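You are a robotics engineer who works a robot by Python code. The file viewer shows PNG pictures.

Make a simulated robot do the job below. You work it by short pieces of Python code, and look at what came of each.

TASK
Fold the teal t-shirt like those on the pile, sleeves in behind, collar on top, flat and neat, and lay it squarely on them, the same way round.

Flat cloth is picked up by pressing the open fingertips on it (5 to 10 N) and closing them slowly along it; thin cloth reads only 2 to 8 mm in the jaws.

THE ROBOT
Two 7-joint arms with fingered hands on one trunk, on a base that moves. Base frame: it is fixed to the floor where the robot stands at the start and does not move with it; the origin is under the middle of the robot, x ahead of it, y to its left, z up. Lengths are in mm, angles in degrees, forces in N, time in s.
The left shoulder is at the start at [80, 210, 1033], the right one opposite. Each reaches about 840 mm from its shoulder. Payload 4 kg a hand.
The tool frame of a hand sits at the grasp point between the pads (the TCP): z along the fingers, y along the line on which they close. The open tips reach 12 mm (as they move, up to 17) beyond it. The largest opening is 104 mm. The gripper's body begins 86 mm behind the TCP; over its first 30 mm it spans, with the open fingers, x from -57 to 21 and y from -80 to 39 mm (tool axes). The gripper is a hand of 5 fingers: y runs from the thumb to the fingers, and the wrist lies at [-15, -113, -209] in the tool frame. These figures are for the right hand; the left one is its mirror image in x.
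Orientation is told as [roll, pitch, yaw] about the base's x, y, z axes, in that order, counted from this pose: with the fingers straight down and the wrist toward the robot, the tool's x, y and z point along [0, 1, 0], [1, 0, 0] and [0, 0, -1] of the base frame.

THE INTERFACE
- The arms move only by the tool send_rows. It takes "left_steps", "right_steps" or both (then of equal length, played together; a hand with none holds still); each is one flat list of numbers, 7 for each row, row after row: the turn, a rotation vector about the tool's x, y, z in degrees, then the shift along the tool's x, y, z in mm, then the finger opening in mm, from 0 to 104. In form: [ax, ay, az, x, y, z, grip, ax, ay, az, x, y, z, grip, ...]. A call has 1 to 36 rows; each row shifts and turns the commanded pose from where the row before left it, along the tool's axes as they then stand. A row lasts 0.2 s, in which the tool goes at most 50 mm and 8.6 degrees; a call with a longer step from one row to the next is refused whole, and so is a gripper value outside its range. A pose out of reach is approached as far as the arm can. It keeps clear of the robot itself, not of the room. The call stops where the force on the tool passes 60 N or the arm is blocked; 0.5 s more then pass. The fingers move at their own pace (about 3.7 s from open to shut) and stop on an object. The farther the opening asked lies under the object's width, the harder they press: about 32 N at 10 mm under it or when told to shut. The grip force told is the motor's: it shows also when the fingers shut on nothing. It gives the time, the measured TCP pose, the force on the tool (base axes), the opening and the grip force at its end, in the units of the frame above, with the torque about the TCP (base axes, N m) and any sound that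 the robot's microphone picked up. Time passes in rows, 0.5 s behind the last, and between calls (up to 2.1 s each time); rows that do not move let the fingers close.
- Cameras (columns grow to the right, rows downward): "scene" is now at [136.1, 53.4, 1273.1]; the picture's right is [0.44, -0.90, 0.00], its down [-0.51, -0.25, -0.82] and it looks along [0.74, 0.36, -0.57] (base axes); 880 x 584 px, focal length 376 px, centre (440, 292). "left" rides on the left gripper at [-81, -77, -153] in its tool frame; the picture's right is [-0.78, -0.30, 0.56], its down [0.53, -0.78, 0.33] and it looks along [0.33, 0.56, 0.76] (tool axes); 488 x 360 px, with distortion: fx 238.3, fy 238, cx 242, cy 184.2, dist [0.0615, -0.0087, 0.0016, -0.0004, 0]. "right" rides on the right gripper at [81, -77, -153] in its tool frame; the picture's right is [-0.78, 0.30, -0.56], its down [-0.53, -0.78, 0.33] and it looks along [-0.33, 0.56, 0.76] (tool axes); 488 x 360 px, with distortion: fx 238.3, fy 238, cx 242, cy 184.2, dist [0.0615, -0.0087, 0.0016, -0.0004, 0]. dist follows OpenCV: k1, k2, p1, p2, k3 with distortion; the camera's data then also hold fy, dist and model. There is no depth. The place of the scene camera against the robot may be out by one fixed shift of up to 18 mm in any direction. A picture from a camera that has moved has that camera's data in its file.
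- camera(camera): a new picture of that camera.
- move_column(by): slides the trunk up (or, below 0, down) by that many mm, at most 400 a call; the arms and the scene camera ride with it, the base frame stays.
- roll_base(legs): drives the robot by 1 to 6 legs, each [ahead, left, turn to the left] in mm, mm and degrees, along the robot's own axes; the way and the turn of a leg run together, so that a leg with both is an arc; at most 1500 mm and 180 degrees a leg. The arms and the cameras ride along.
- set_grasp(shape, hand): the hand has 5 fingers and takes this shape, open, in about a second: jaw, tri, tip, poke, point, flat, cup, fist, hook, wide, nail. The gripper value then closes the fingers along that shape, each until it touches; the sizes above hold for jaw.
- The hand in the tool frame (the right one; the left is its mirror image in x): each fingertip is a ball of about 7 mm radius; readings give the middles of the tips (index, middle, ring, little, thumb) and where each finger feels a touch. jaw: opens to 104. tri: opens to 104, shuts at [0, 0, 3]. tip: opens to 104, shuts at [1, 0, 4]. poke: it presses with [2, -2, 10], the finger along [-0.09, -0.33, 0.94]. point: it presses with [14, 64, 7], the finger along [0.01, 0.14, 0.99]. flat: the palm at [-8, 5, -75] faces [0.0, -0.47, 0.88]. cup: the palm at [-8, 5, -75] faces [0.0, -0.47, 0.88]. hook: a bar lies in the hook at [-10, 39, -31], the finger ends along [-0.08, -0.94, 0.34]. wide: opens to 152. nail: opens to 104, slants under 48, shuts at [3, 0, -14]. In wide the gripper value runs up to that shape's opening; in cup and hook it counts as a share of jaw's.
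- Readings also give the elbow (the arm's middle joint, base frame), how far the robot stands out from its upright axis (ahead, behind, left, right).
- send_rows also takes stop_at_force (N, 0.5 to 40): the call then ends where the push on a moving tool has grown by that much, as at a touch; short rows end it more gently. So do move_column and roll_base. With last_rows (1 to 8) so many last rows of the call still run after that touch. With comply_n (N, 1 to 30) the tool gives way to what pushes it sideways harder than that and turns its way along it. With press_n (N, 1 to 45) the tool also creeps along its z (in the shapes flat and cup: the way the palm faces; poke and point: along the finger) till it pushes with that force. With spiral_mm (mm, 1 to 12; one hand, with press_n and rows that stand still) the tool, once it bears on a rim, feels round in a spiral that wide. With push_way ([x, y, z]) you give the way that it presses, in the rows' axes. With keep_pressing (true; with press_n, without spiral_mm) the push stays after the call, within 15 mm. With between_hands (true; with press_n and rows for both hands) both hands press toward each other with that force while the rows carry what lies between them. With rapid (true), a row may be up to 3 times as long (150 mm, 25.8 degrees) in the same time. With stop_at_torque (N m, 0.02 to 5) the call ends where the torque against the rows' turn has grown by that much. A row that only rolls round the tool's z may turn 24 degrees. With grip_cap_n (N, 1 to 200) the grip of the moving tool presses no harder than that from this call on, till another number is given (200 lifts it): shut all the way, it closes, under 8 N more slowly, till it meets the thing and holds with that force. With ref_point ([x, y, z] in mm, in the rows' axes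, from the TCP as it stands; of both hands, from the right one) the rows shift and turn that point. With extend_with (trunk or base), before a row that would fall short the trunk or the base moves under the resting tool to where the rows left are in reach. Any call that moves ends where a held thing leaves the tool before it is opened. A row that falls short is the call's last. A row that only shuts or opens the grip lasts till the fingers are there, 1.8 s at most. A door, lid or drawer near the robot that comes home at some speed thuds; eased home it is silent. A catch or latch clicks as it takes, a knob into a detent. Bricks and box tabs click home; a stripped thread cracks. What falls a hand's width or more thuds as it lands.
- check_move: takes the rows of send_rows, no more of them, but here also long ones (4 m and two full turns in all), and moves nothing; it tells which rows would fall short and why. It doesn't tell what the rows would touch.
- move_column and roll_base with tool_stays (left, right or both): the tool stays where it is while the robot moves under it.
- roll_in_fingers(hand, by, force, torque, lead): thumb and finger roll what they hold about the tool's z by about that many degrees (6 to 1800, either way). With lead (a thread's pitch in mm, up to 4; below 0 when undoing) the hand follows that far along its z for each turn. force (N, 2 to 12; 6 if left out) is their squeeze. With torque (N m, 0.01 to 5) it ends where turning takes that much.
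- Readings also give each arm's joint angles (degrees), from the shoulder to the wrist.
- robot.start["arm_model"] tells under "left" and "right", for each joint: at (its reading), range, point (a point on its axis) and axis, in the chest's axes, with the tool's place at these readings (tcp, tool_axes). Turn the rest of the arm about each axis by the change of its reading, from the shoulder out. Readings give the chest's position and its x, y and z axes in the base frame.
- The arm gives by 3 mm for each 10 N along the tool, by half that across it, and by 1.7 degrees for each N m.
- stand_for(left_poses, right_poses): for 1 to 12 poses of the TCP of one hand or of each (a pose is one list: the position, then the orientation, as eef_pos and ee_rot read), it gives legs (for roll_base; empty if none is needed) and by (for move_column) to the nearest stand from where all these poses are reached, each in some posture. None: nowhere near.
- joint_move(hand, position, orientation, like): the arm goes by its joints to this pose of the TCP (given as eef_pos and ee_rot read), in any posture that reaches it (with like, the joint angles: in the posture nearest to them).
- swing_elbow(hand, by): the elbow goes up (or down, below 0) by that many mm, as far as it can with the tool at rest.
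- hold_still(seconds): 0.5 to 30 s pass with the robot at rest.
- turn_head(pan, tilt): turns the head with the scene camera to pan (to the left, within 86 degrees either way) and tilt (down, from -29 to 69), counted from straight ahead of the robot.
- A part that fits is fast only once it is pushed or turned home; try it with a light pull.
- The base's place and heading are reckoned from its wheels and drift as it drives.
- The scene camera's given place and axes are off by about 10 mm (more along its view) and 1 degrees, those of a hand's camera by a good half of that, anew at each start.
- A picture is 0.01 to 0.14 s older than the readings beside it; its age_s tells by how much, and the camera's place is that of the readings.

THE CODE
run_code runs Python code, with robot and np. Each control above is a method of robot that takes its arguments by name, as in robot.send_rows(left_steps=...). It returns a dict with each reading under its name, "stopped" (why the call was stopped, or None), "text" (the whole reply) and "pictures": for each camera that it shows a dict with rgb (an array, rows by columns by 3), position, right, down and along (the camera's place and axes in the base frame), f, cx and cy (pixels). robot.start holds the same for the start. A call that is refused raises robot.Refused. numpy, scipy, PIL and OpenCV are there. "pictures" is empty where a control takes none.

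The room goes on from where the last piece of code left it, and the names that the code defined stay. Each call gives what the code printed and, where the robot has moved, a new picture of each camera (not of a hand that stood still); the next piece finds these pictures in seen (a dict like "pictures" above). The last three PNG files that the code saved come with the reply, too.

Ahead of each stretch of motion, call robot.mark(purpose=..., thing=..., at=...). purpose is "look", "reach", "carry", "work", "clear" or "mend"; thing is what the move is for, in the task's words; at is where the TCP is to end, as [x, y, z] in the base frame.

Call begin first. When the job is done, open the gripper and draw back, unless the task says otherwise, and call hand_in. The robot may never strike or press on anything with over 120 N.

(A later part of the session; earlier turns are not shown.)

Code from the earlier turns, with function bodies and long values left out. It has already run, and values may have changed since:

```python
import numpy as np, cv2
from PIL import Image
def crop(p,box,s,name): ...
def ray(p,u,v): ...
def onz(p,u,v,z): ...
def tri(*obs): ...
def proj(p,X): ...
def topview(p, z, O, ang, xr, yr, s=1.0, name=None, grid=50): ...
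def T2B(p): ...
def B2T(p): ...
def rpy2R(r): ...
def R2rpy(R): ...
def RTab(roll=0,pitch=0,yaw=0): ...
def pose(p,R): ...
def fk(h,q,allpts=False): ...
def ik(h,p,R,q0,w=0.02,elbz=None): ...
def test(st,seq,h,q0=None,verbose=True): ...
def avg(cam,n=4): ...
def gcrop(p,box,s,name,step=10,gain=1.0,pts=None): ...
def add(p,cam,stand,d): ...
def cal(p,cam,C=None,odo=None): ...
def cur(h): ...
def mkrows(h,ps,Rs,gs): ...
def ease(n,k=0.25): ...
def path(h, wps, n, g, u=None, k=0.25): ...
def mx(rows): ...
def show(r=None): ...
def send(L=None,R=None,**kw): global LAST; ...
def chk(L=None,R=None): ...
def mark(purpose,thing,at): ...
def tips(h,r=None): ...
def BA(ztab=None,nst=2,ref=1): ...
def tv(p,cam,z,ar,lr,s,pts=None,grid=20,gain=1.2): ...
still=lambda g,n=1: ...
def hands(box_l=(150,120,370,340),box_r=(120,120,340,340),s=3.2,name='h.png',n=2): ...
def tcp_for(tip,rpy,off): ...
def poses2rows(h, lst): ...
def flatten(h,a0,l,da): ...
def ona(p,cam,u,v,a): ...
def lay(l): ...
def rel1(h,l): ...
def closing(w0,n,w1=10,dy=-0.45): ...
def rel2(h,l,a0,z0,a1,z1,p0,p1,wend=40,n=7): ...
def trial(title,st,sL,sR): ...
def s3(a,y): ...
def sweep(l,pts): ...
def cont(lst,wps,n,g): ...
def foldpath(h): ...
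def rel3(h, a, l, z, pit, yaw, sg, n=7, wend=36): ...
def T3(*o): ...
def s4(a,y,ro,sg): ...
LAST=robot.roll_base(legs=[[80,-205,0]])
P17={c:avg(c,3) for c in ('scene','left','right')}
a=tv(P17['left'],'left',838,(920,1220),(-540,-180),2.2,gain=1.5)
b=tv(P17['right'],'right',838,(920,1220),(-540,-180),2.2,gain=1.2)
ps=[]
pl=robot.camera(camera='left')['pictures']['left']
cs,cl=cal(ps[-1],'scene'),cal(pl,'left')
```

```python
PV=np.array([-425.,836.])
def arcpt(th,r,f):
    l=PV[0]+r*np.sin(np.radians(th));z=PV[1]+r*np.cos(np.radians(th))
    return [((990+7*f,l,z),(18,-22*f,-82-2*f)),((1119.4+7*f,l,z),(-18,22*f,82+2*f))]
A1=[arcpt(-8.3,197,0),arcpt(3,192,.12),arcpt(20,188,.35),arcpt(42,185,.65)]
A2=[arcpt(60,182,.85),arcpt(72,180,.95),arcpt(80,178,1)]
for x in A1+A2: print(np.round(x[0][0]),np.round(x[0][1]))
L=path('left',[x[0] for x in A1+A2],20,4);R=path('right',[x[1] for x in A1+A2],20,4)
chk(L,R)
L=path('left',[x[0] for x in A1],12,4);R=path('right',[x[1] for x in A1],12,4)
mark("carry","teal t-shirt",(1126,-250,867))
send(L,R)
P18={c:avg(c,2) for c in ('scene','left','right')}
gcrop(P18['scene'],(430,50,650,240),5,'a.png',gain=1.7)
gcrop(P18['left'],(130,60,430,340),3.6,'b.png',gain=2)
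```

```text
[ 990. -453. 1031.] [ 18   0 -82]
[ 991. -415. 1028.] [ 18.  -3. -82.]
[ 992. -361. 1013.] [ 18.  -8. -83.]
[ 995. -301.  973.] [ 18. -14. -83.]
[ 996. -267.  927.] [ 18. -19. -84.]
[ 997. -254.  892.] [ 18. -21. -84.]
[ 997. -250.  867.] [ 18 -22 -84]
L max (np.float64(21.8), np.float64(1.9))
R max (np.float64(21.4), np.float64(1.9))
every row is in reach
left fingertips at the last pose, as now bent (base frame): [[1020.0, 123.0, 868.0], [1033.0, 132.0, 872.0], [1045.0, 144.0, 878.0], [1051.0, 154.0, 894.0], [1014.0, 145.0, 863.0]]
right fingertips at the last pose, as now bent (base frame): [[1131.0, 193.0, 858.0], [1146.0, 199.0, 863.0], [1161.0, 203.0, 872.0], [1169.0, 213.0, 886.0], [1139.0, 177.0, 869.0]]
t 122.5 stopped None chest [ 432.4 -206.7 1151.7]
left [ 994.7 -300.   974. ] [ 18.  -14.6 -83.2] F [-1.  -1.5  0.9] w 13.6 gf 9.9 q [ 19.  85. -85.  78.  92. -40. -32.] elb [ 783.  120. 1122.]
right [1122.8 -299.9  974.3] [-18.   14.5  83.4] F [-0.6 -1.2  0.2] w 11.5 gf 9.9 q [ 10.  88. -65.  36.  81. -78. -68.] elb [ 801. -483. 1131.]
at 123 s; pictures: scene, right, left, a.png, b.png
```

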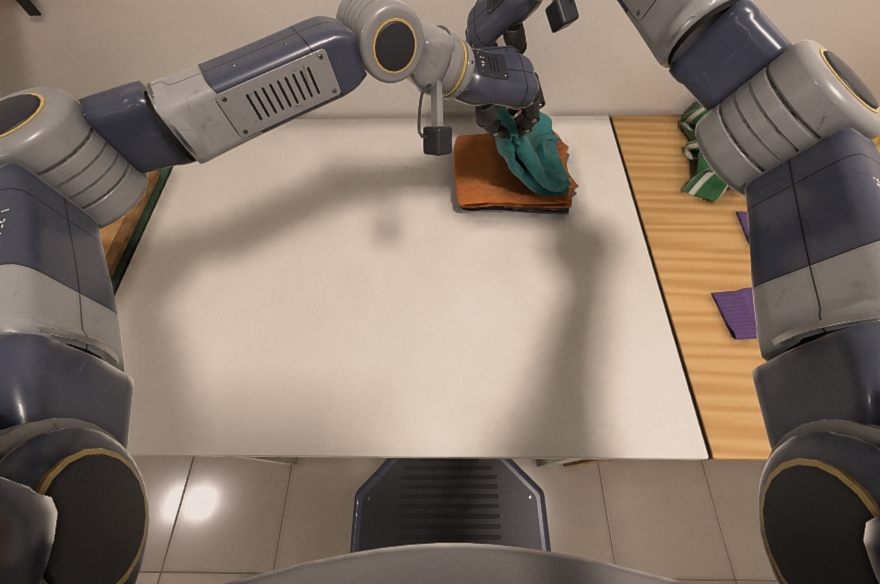

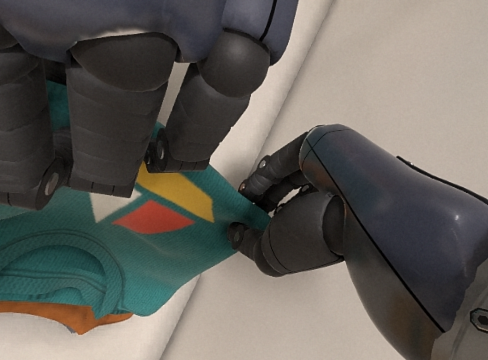

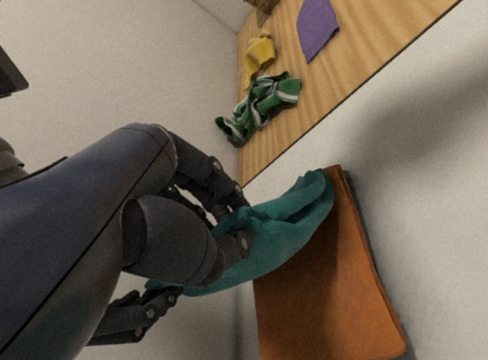

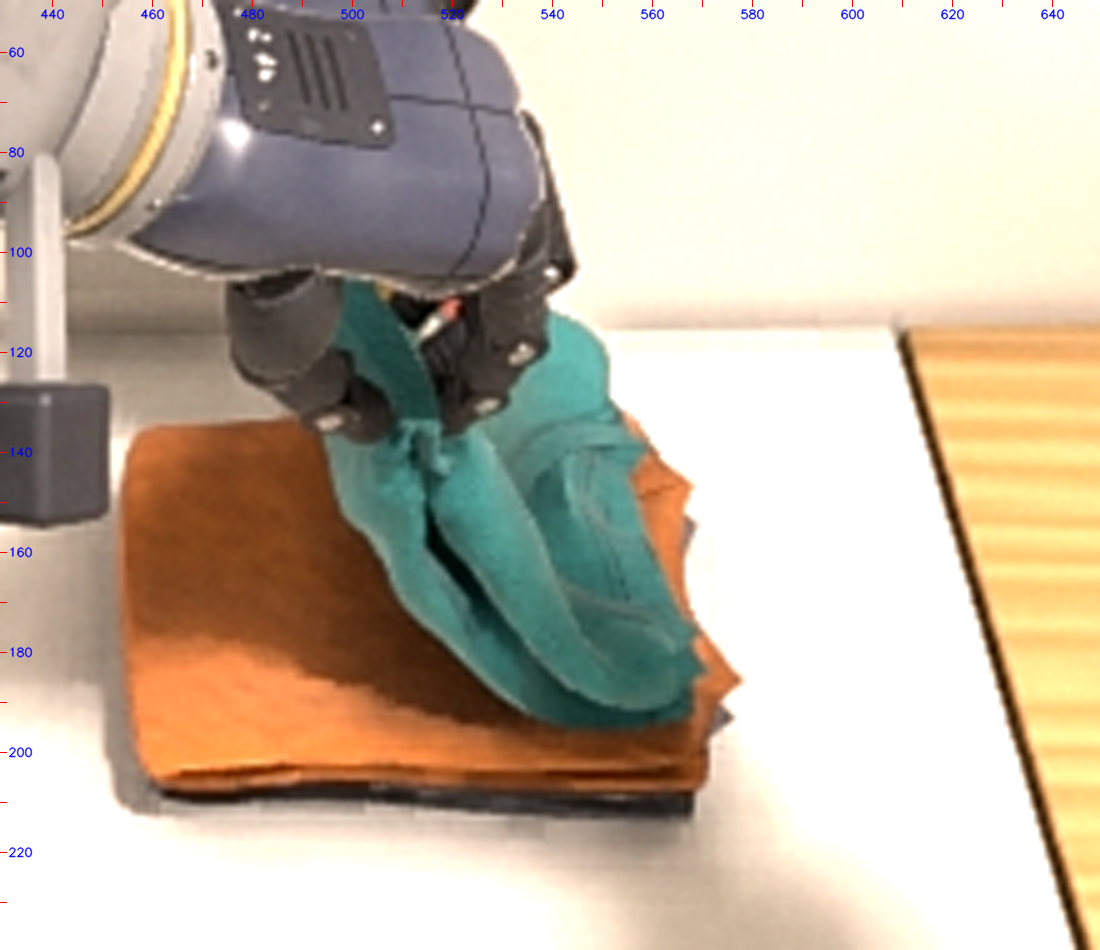

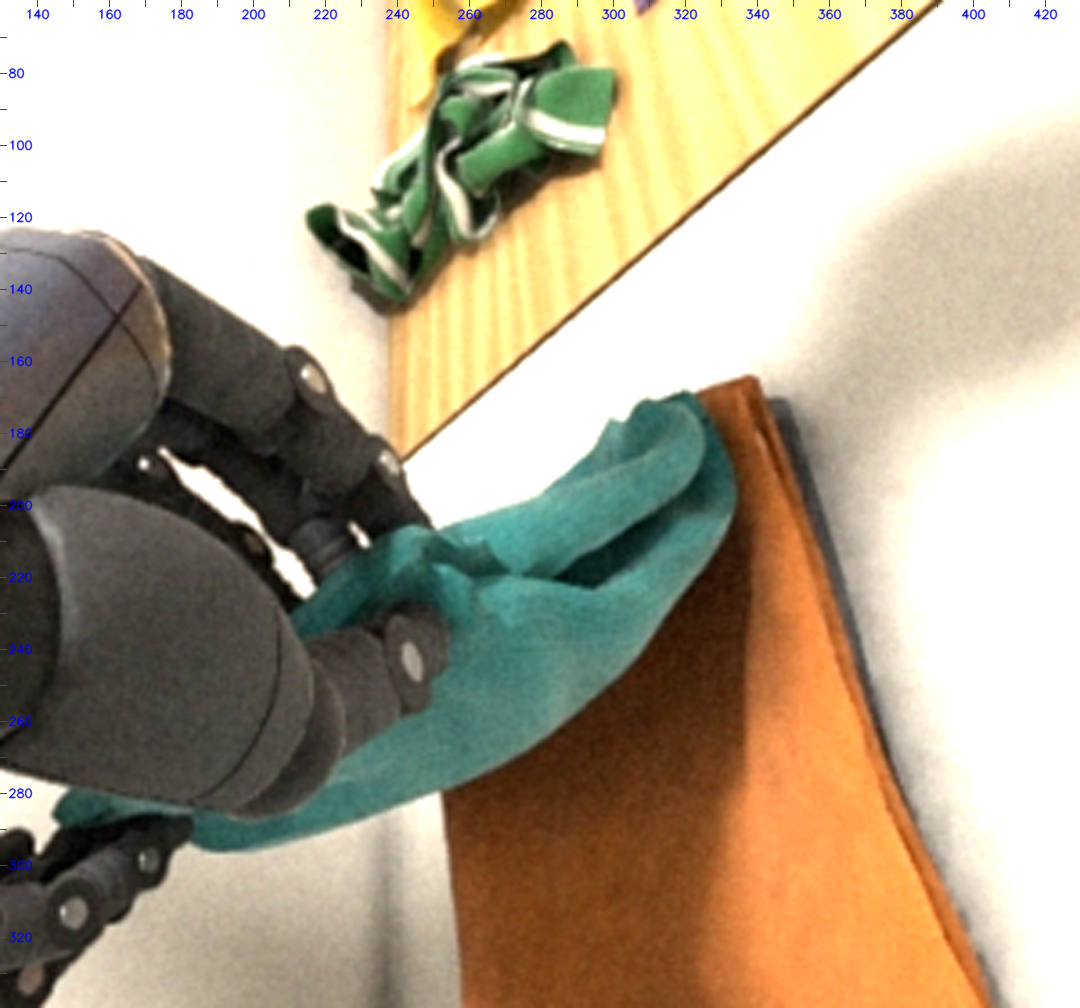

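```python
a=tv(P18['scene'],'scene',841,(940,1200),(-480,-200),2.8,gain=1.5);b=tv(P18['right'],'right',841,(940,1200),(-480,-200),2.8,gain=1.4)
Image.fromarray(np.hstack([a,b])).save('a.png')
gcrop(P18['right'],(0,200,260,360),5,'b.png',gain=1.7)
```

```text
at 123 s; pictures: a.png, b.png
```

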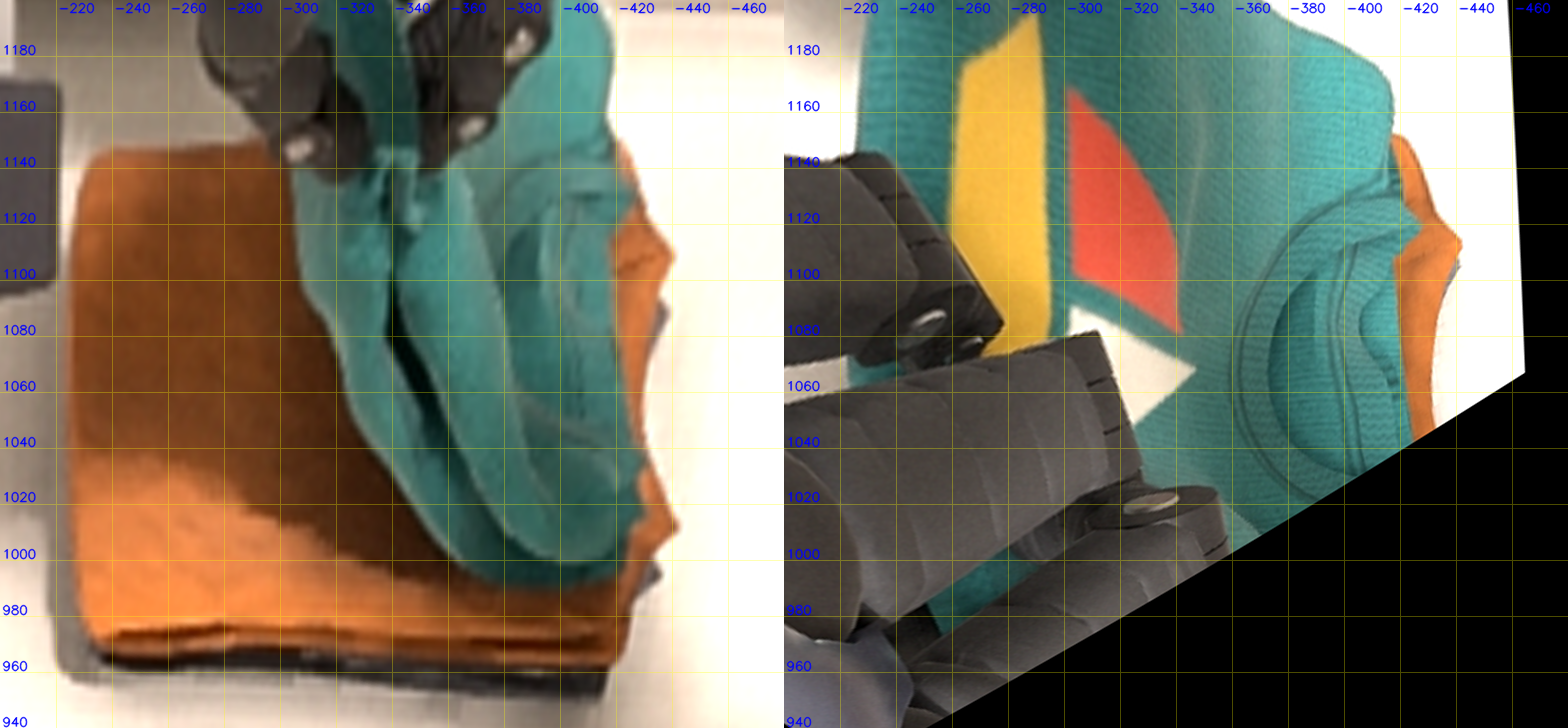

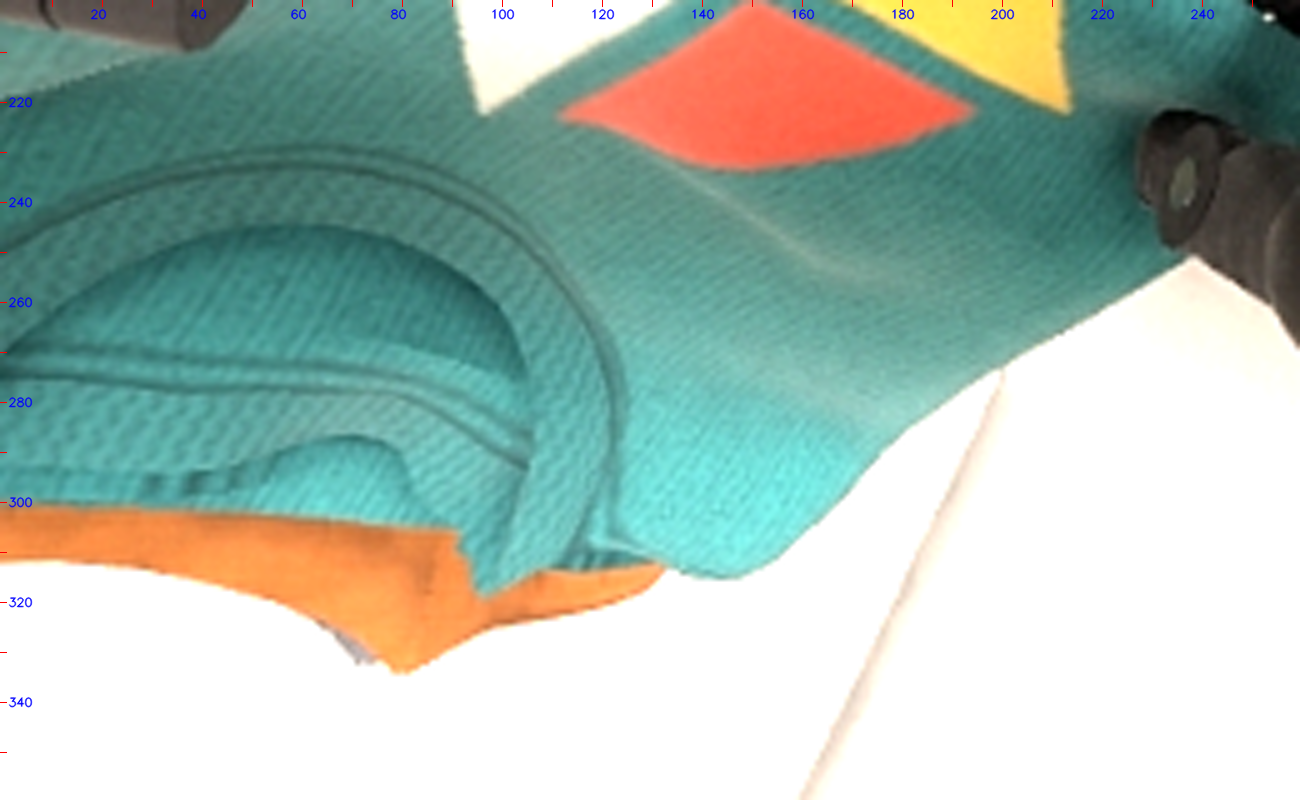

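```python
A2=[arcpt(60,181,.85),arcpt(72,179,.95),arcpt(80,177,1)]
L=path('left',[x[0] for x in A2],8,4);R=path('right',[x[1] for x in A2],8,4)
send(L,R)
P19={c:avg(c,2) for c in ('scene','left','right')}
gcrop(P19['scene'],(420,90,620,240),6,'a.png',gain=1.7)
gcrop(P19['left'],(130,60,430,340),3.6,'b.png',gain=2)
```

```text
t 124.8 stopped None chest [ 431.9 -206.  1151.1]
left [ 996.3 -249.4  866.4] [ 17.8 -21.8 -84.2] F [-0.4 -1.3  0.1] w 13.6 gf 10.0 q [ 30.  64. -86.  77.  99. -34. -61.] elb [ 731.  155. 1017.]
right [1126.6 -250.1  866.7] [-18.   21.7  83.8] F [-0.4 -0.3  2.9] w 11.5 gf 10.3 q [ -4.  81. -69.  22.  74. -68. -70.] elb [ 804. -416. 1096.]
at 127 s; pictures: scene, right, left, a.png, b.png
```

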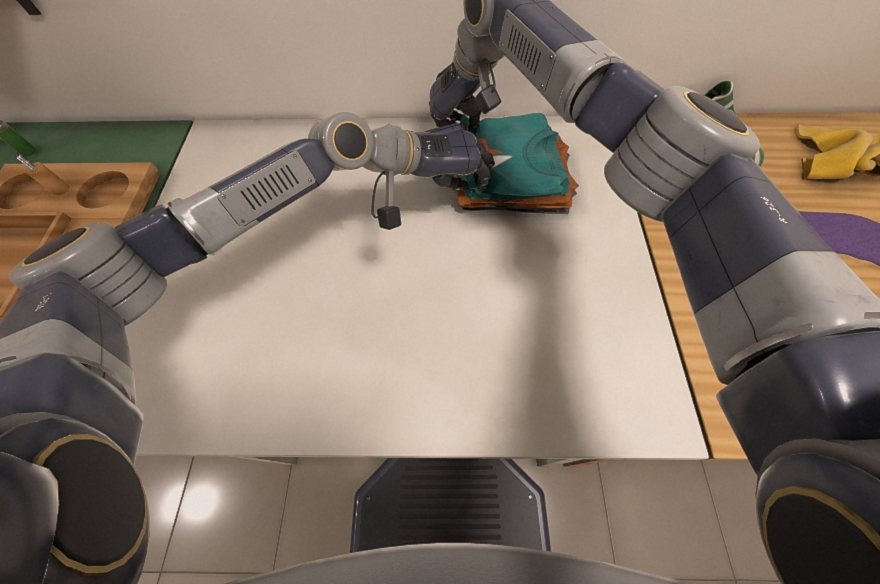

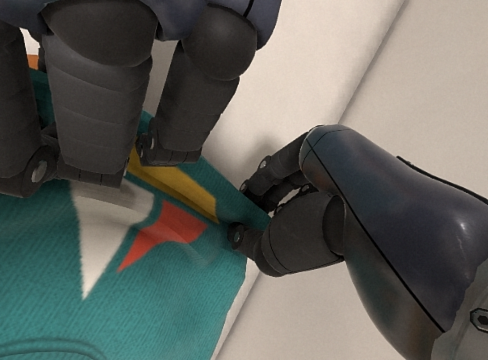

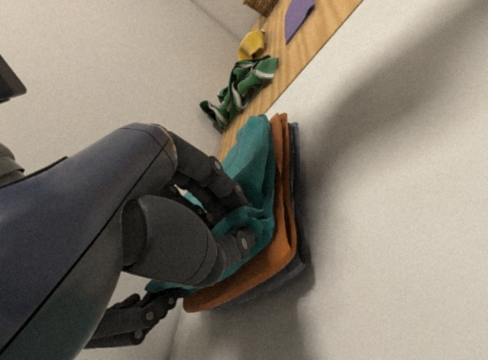

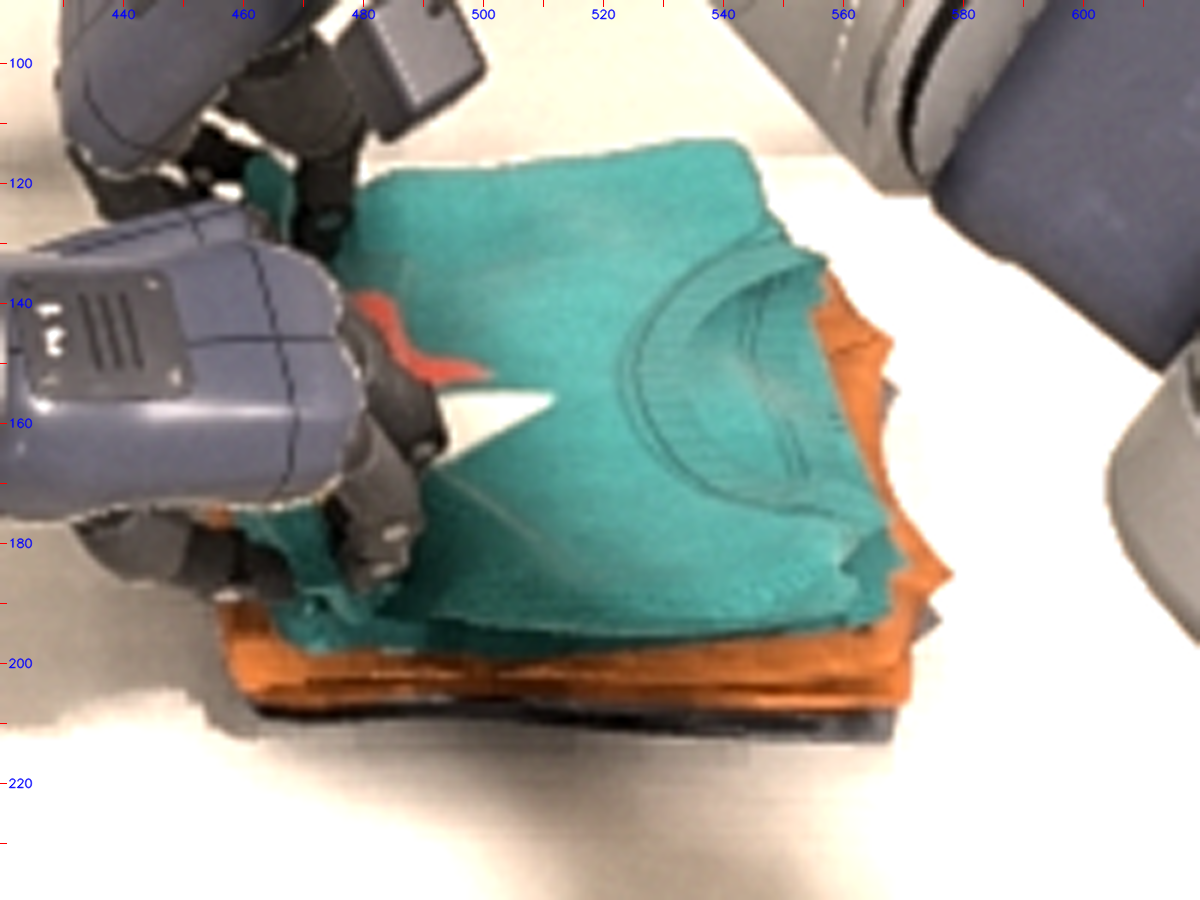

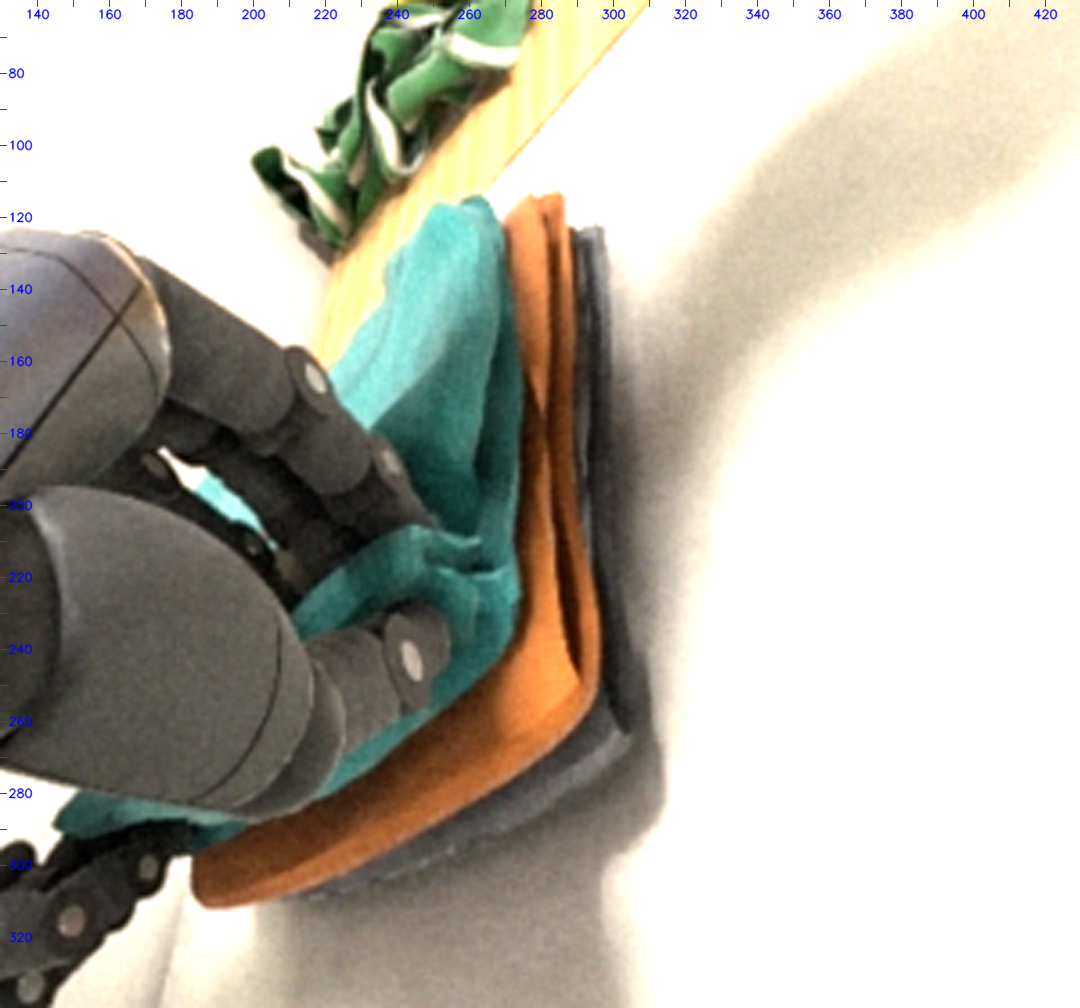

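```python
def rel4(a,l,z,rpy,sg,w0,n=7,wend=46):
    off=lambda w:np.array([0,sg*(6+w/2),2.5])
    tip=np.array([a,l,z])+rpy2R(rpy)@off(w0);lst=[]
    for i in range(n):
        s=(i+1)/n;g=min(wend,18+(wend-18)*(i+1)/(n-2));w=w0+(wend-w0)*s;e=(rpy[0],rpy[1]*(1-0.45*s),rpy[2])
        lst.append((tcp_for(tip+[0,3*s,3*s],e,off(w)),e,g))
    return lst
lL=rel4(996.5,-249.4,866.4,(18,-22,-84),1,13.6);lR=rel4(1126.5,-250,866.7,(-18,22,84),-1,11.5)
print(lL[-1],lR[-1])
L=poses2rows('left',lL);R=poses2rows('right',lR)
chk(L,R)
mark("clear","teal t-shirt",(1126,-228,868))
send(L,R)
P20={c:avg(c,2) for c in ('scene','left','right')}
gcrop(P20['scene'],(420,90,620,240),6,'a.png',gain=1.7)
gcrop(P20['left'],(130,60,430,340),3.6,'b.png',gain=2)
```

```text
(array([ 994.8, -230.4,  868.2]), (18, -12.100000000000001, -84), 46) (array([1128.3, -230. ,  868.1]), (-18, 12.100000000000001, 84), 46)
L max (np.float64(2.8), np.float64(1.4))
R max (np.float64(3.0), np.float64(1.4))
every row is in reach
left fingertips at the last pose, as now bent (base frame): [[1012.0, 139.0, 867.0], [1026.0, 147.0, 872.0], [1038.0, 158.0, 878.0], [1045.0, 165.0, 895.0], [1007.0, 160.0, 866.0]]
right fingertips at the last pose, as now bent (base frame): [[1126.0, 212.0, 861.0], [1142.0, 217.0, 866.0], [1157.0, 220.0, 874.0], [1166.0, 228.0, 890.0], [1136.0, 195.0, 868.0]]
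t 132.1 stopped None chest [ 432.3 -206.2 1152.4]
left [ 995.2 -231.3  868.6] [ 18.  -12.  -83.9] F [-1.8 -0.7  0. ] w 45.3 gf 0.0 q [ 29.  72. -90.  78.  92. -37. -49.] elb [ 747.  158. 1058.]
right [1128.7 -230.7  867.4] [-17.9  12.2  84.2] F [ 0.7 -1.9  2. ] w 44.2 gf 0.0 q [ -1.  79. -66.  26.  80. -64. -72.] elb [ 801. -432. 1085.]
at 134 s; pictures: scene, right, left, a.png, b.png
```

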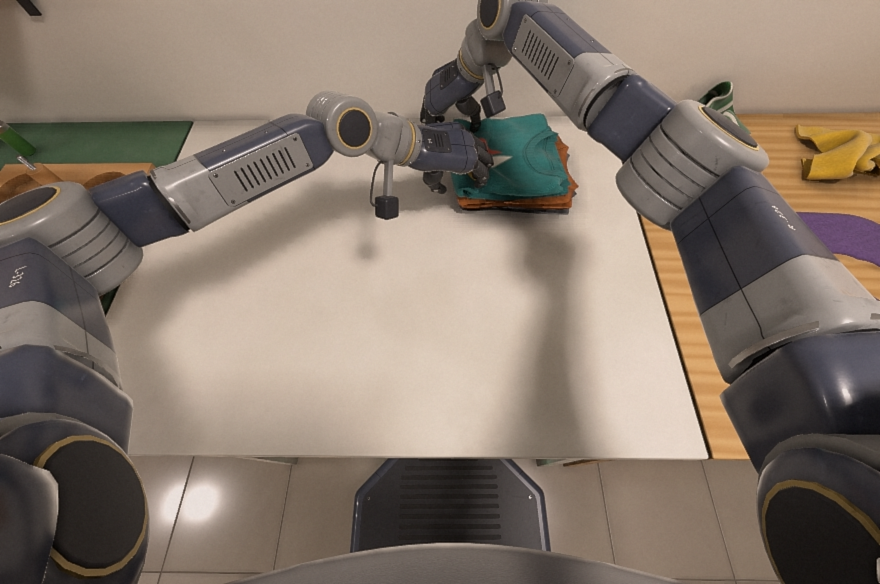

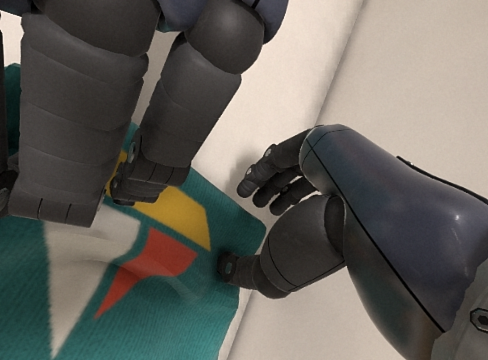

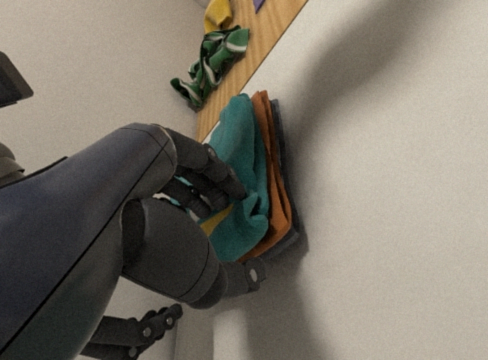

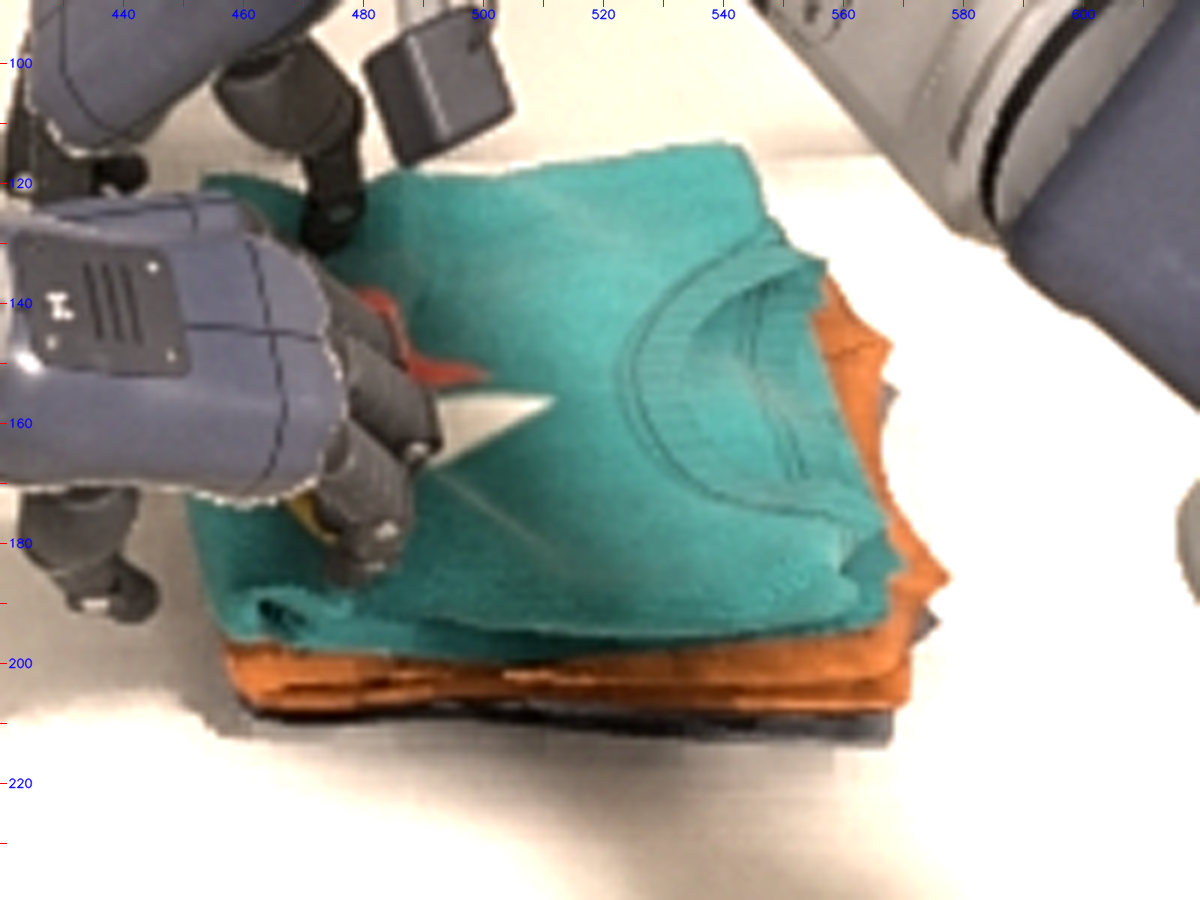

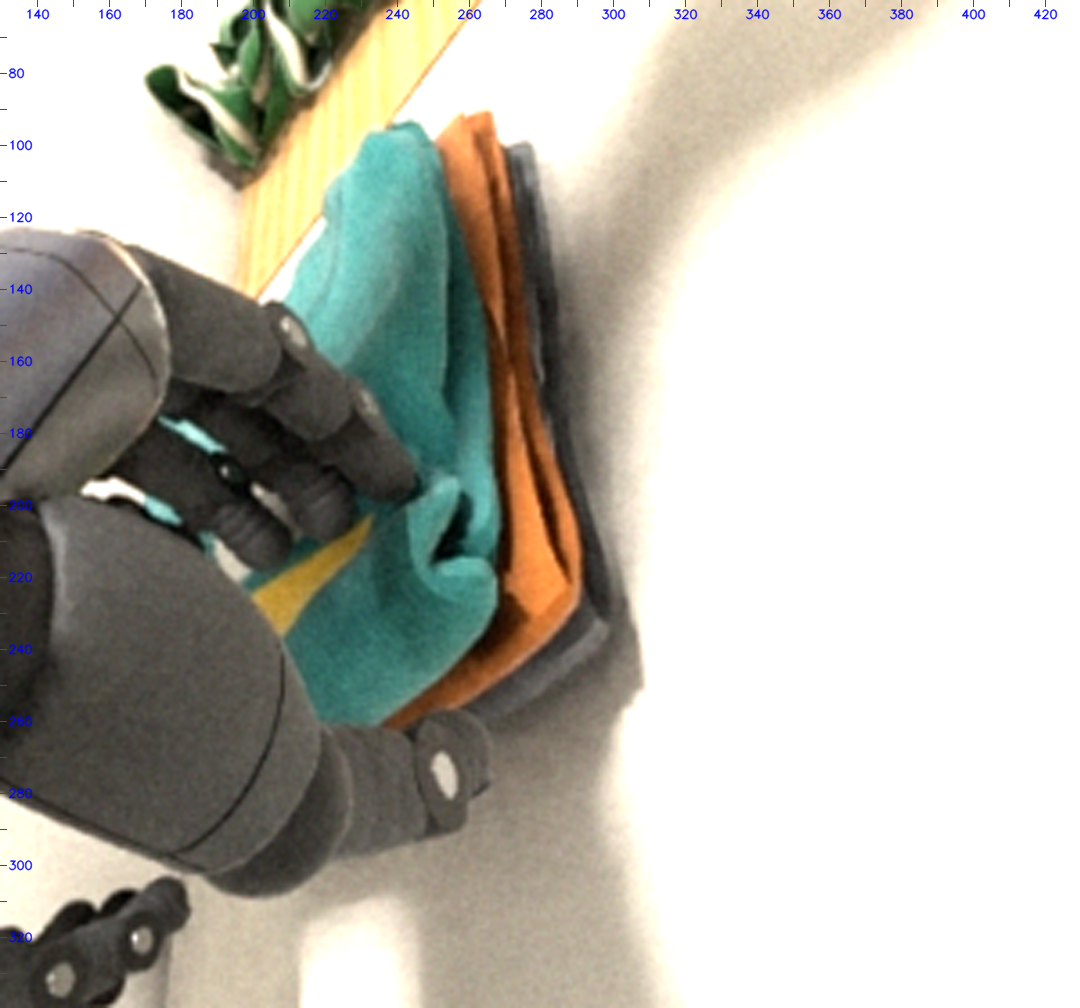

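```python
def path2(h,wps,n,g,k=0.25):
    return path(h,wps,n,g,k=k)
L=path('left',[((992,-222,915),(16,-10,-76)),((965,-150,950),(8,-5,-42)),((950,-110,940),(0,0,-10))],15,60,u=[0,.2,.6,1])
R=path('right',[((1122,-228,915),(-16,10,76)),((1060,-370,985),(-8,3,42)),((960,-520,950),(0,0,10))],15,60,u=[0,.16,.58,1])
chk(L,R)
mark("clear","teal t-shirt",(960,-520,950))
send(L,R)
P21={c:avg(c,4) for c in ('scene','left','right')}
gcrop(P21['scene'],(430,95,600,230),7.5,'a.png',gain=1.5)
gcrop(P21['left'],(200,0,488,260),4,'b.png',gain=1.7)
gcrop(P21['right'],(0,0,288,260),4,'c.png',gain=1.3)
```

```text
L max (np.float64(21.4), np.float64(7.2))
R max (np.float64(42.5), np.float64(7.3))
every row is in reach
left fingertips at the last pose, as now bent (base frame): [[953.0, 249.0, 936.0], [950.0, 266.0, 936.0], [946.0, 282.0, 940.0], [946.0, 298.0, 952.0], [892.0, 243.0, 936.0]]
right fingertips at the last pose, as now bent (base frame): [[1106.0, -107.0, 946.0], [1115.0, -122.0, 946.0], [1124.0, -136.0, 949.0], [1133.0, -147.0, 962.0], [1057.0, -145.0, 947.0]]
t 140.9 stopped None chest [ 431.3 -207.  1151.9]
left [ 949.  -110.1  939.4] [  0.   -0.1 -10. ] F [ 0.7  0.8 -0.6] w 59.3 gf 0.0 q [ 38.  90. -90. 104.  58. -70.  61.] elb [ 730.  207. 1151.]
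right [ 959.2 -520.3  949.8] [ 0.  -0.3 10. ] F [ 0.4 -0.7 -0.6] w 59.3 gf 0.0 q [ 66.  68. -67.  98.  61. -77.  12.] elb [ 602. -675. 1031.]
at 141 s; pictures: scene, right, left, a.png, b.png, c.png
```

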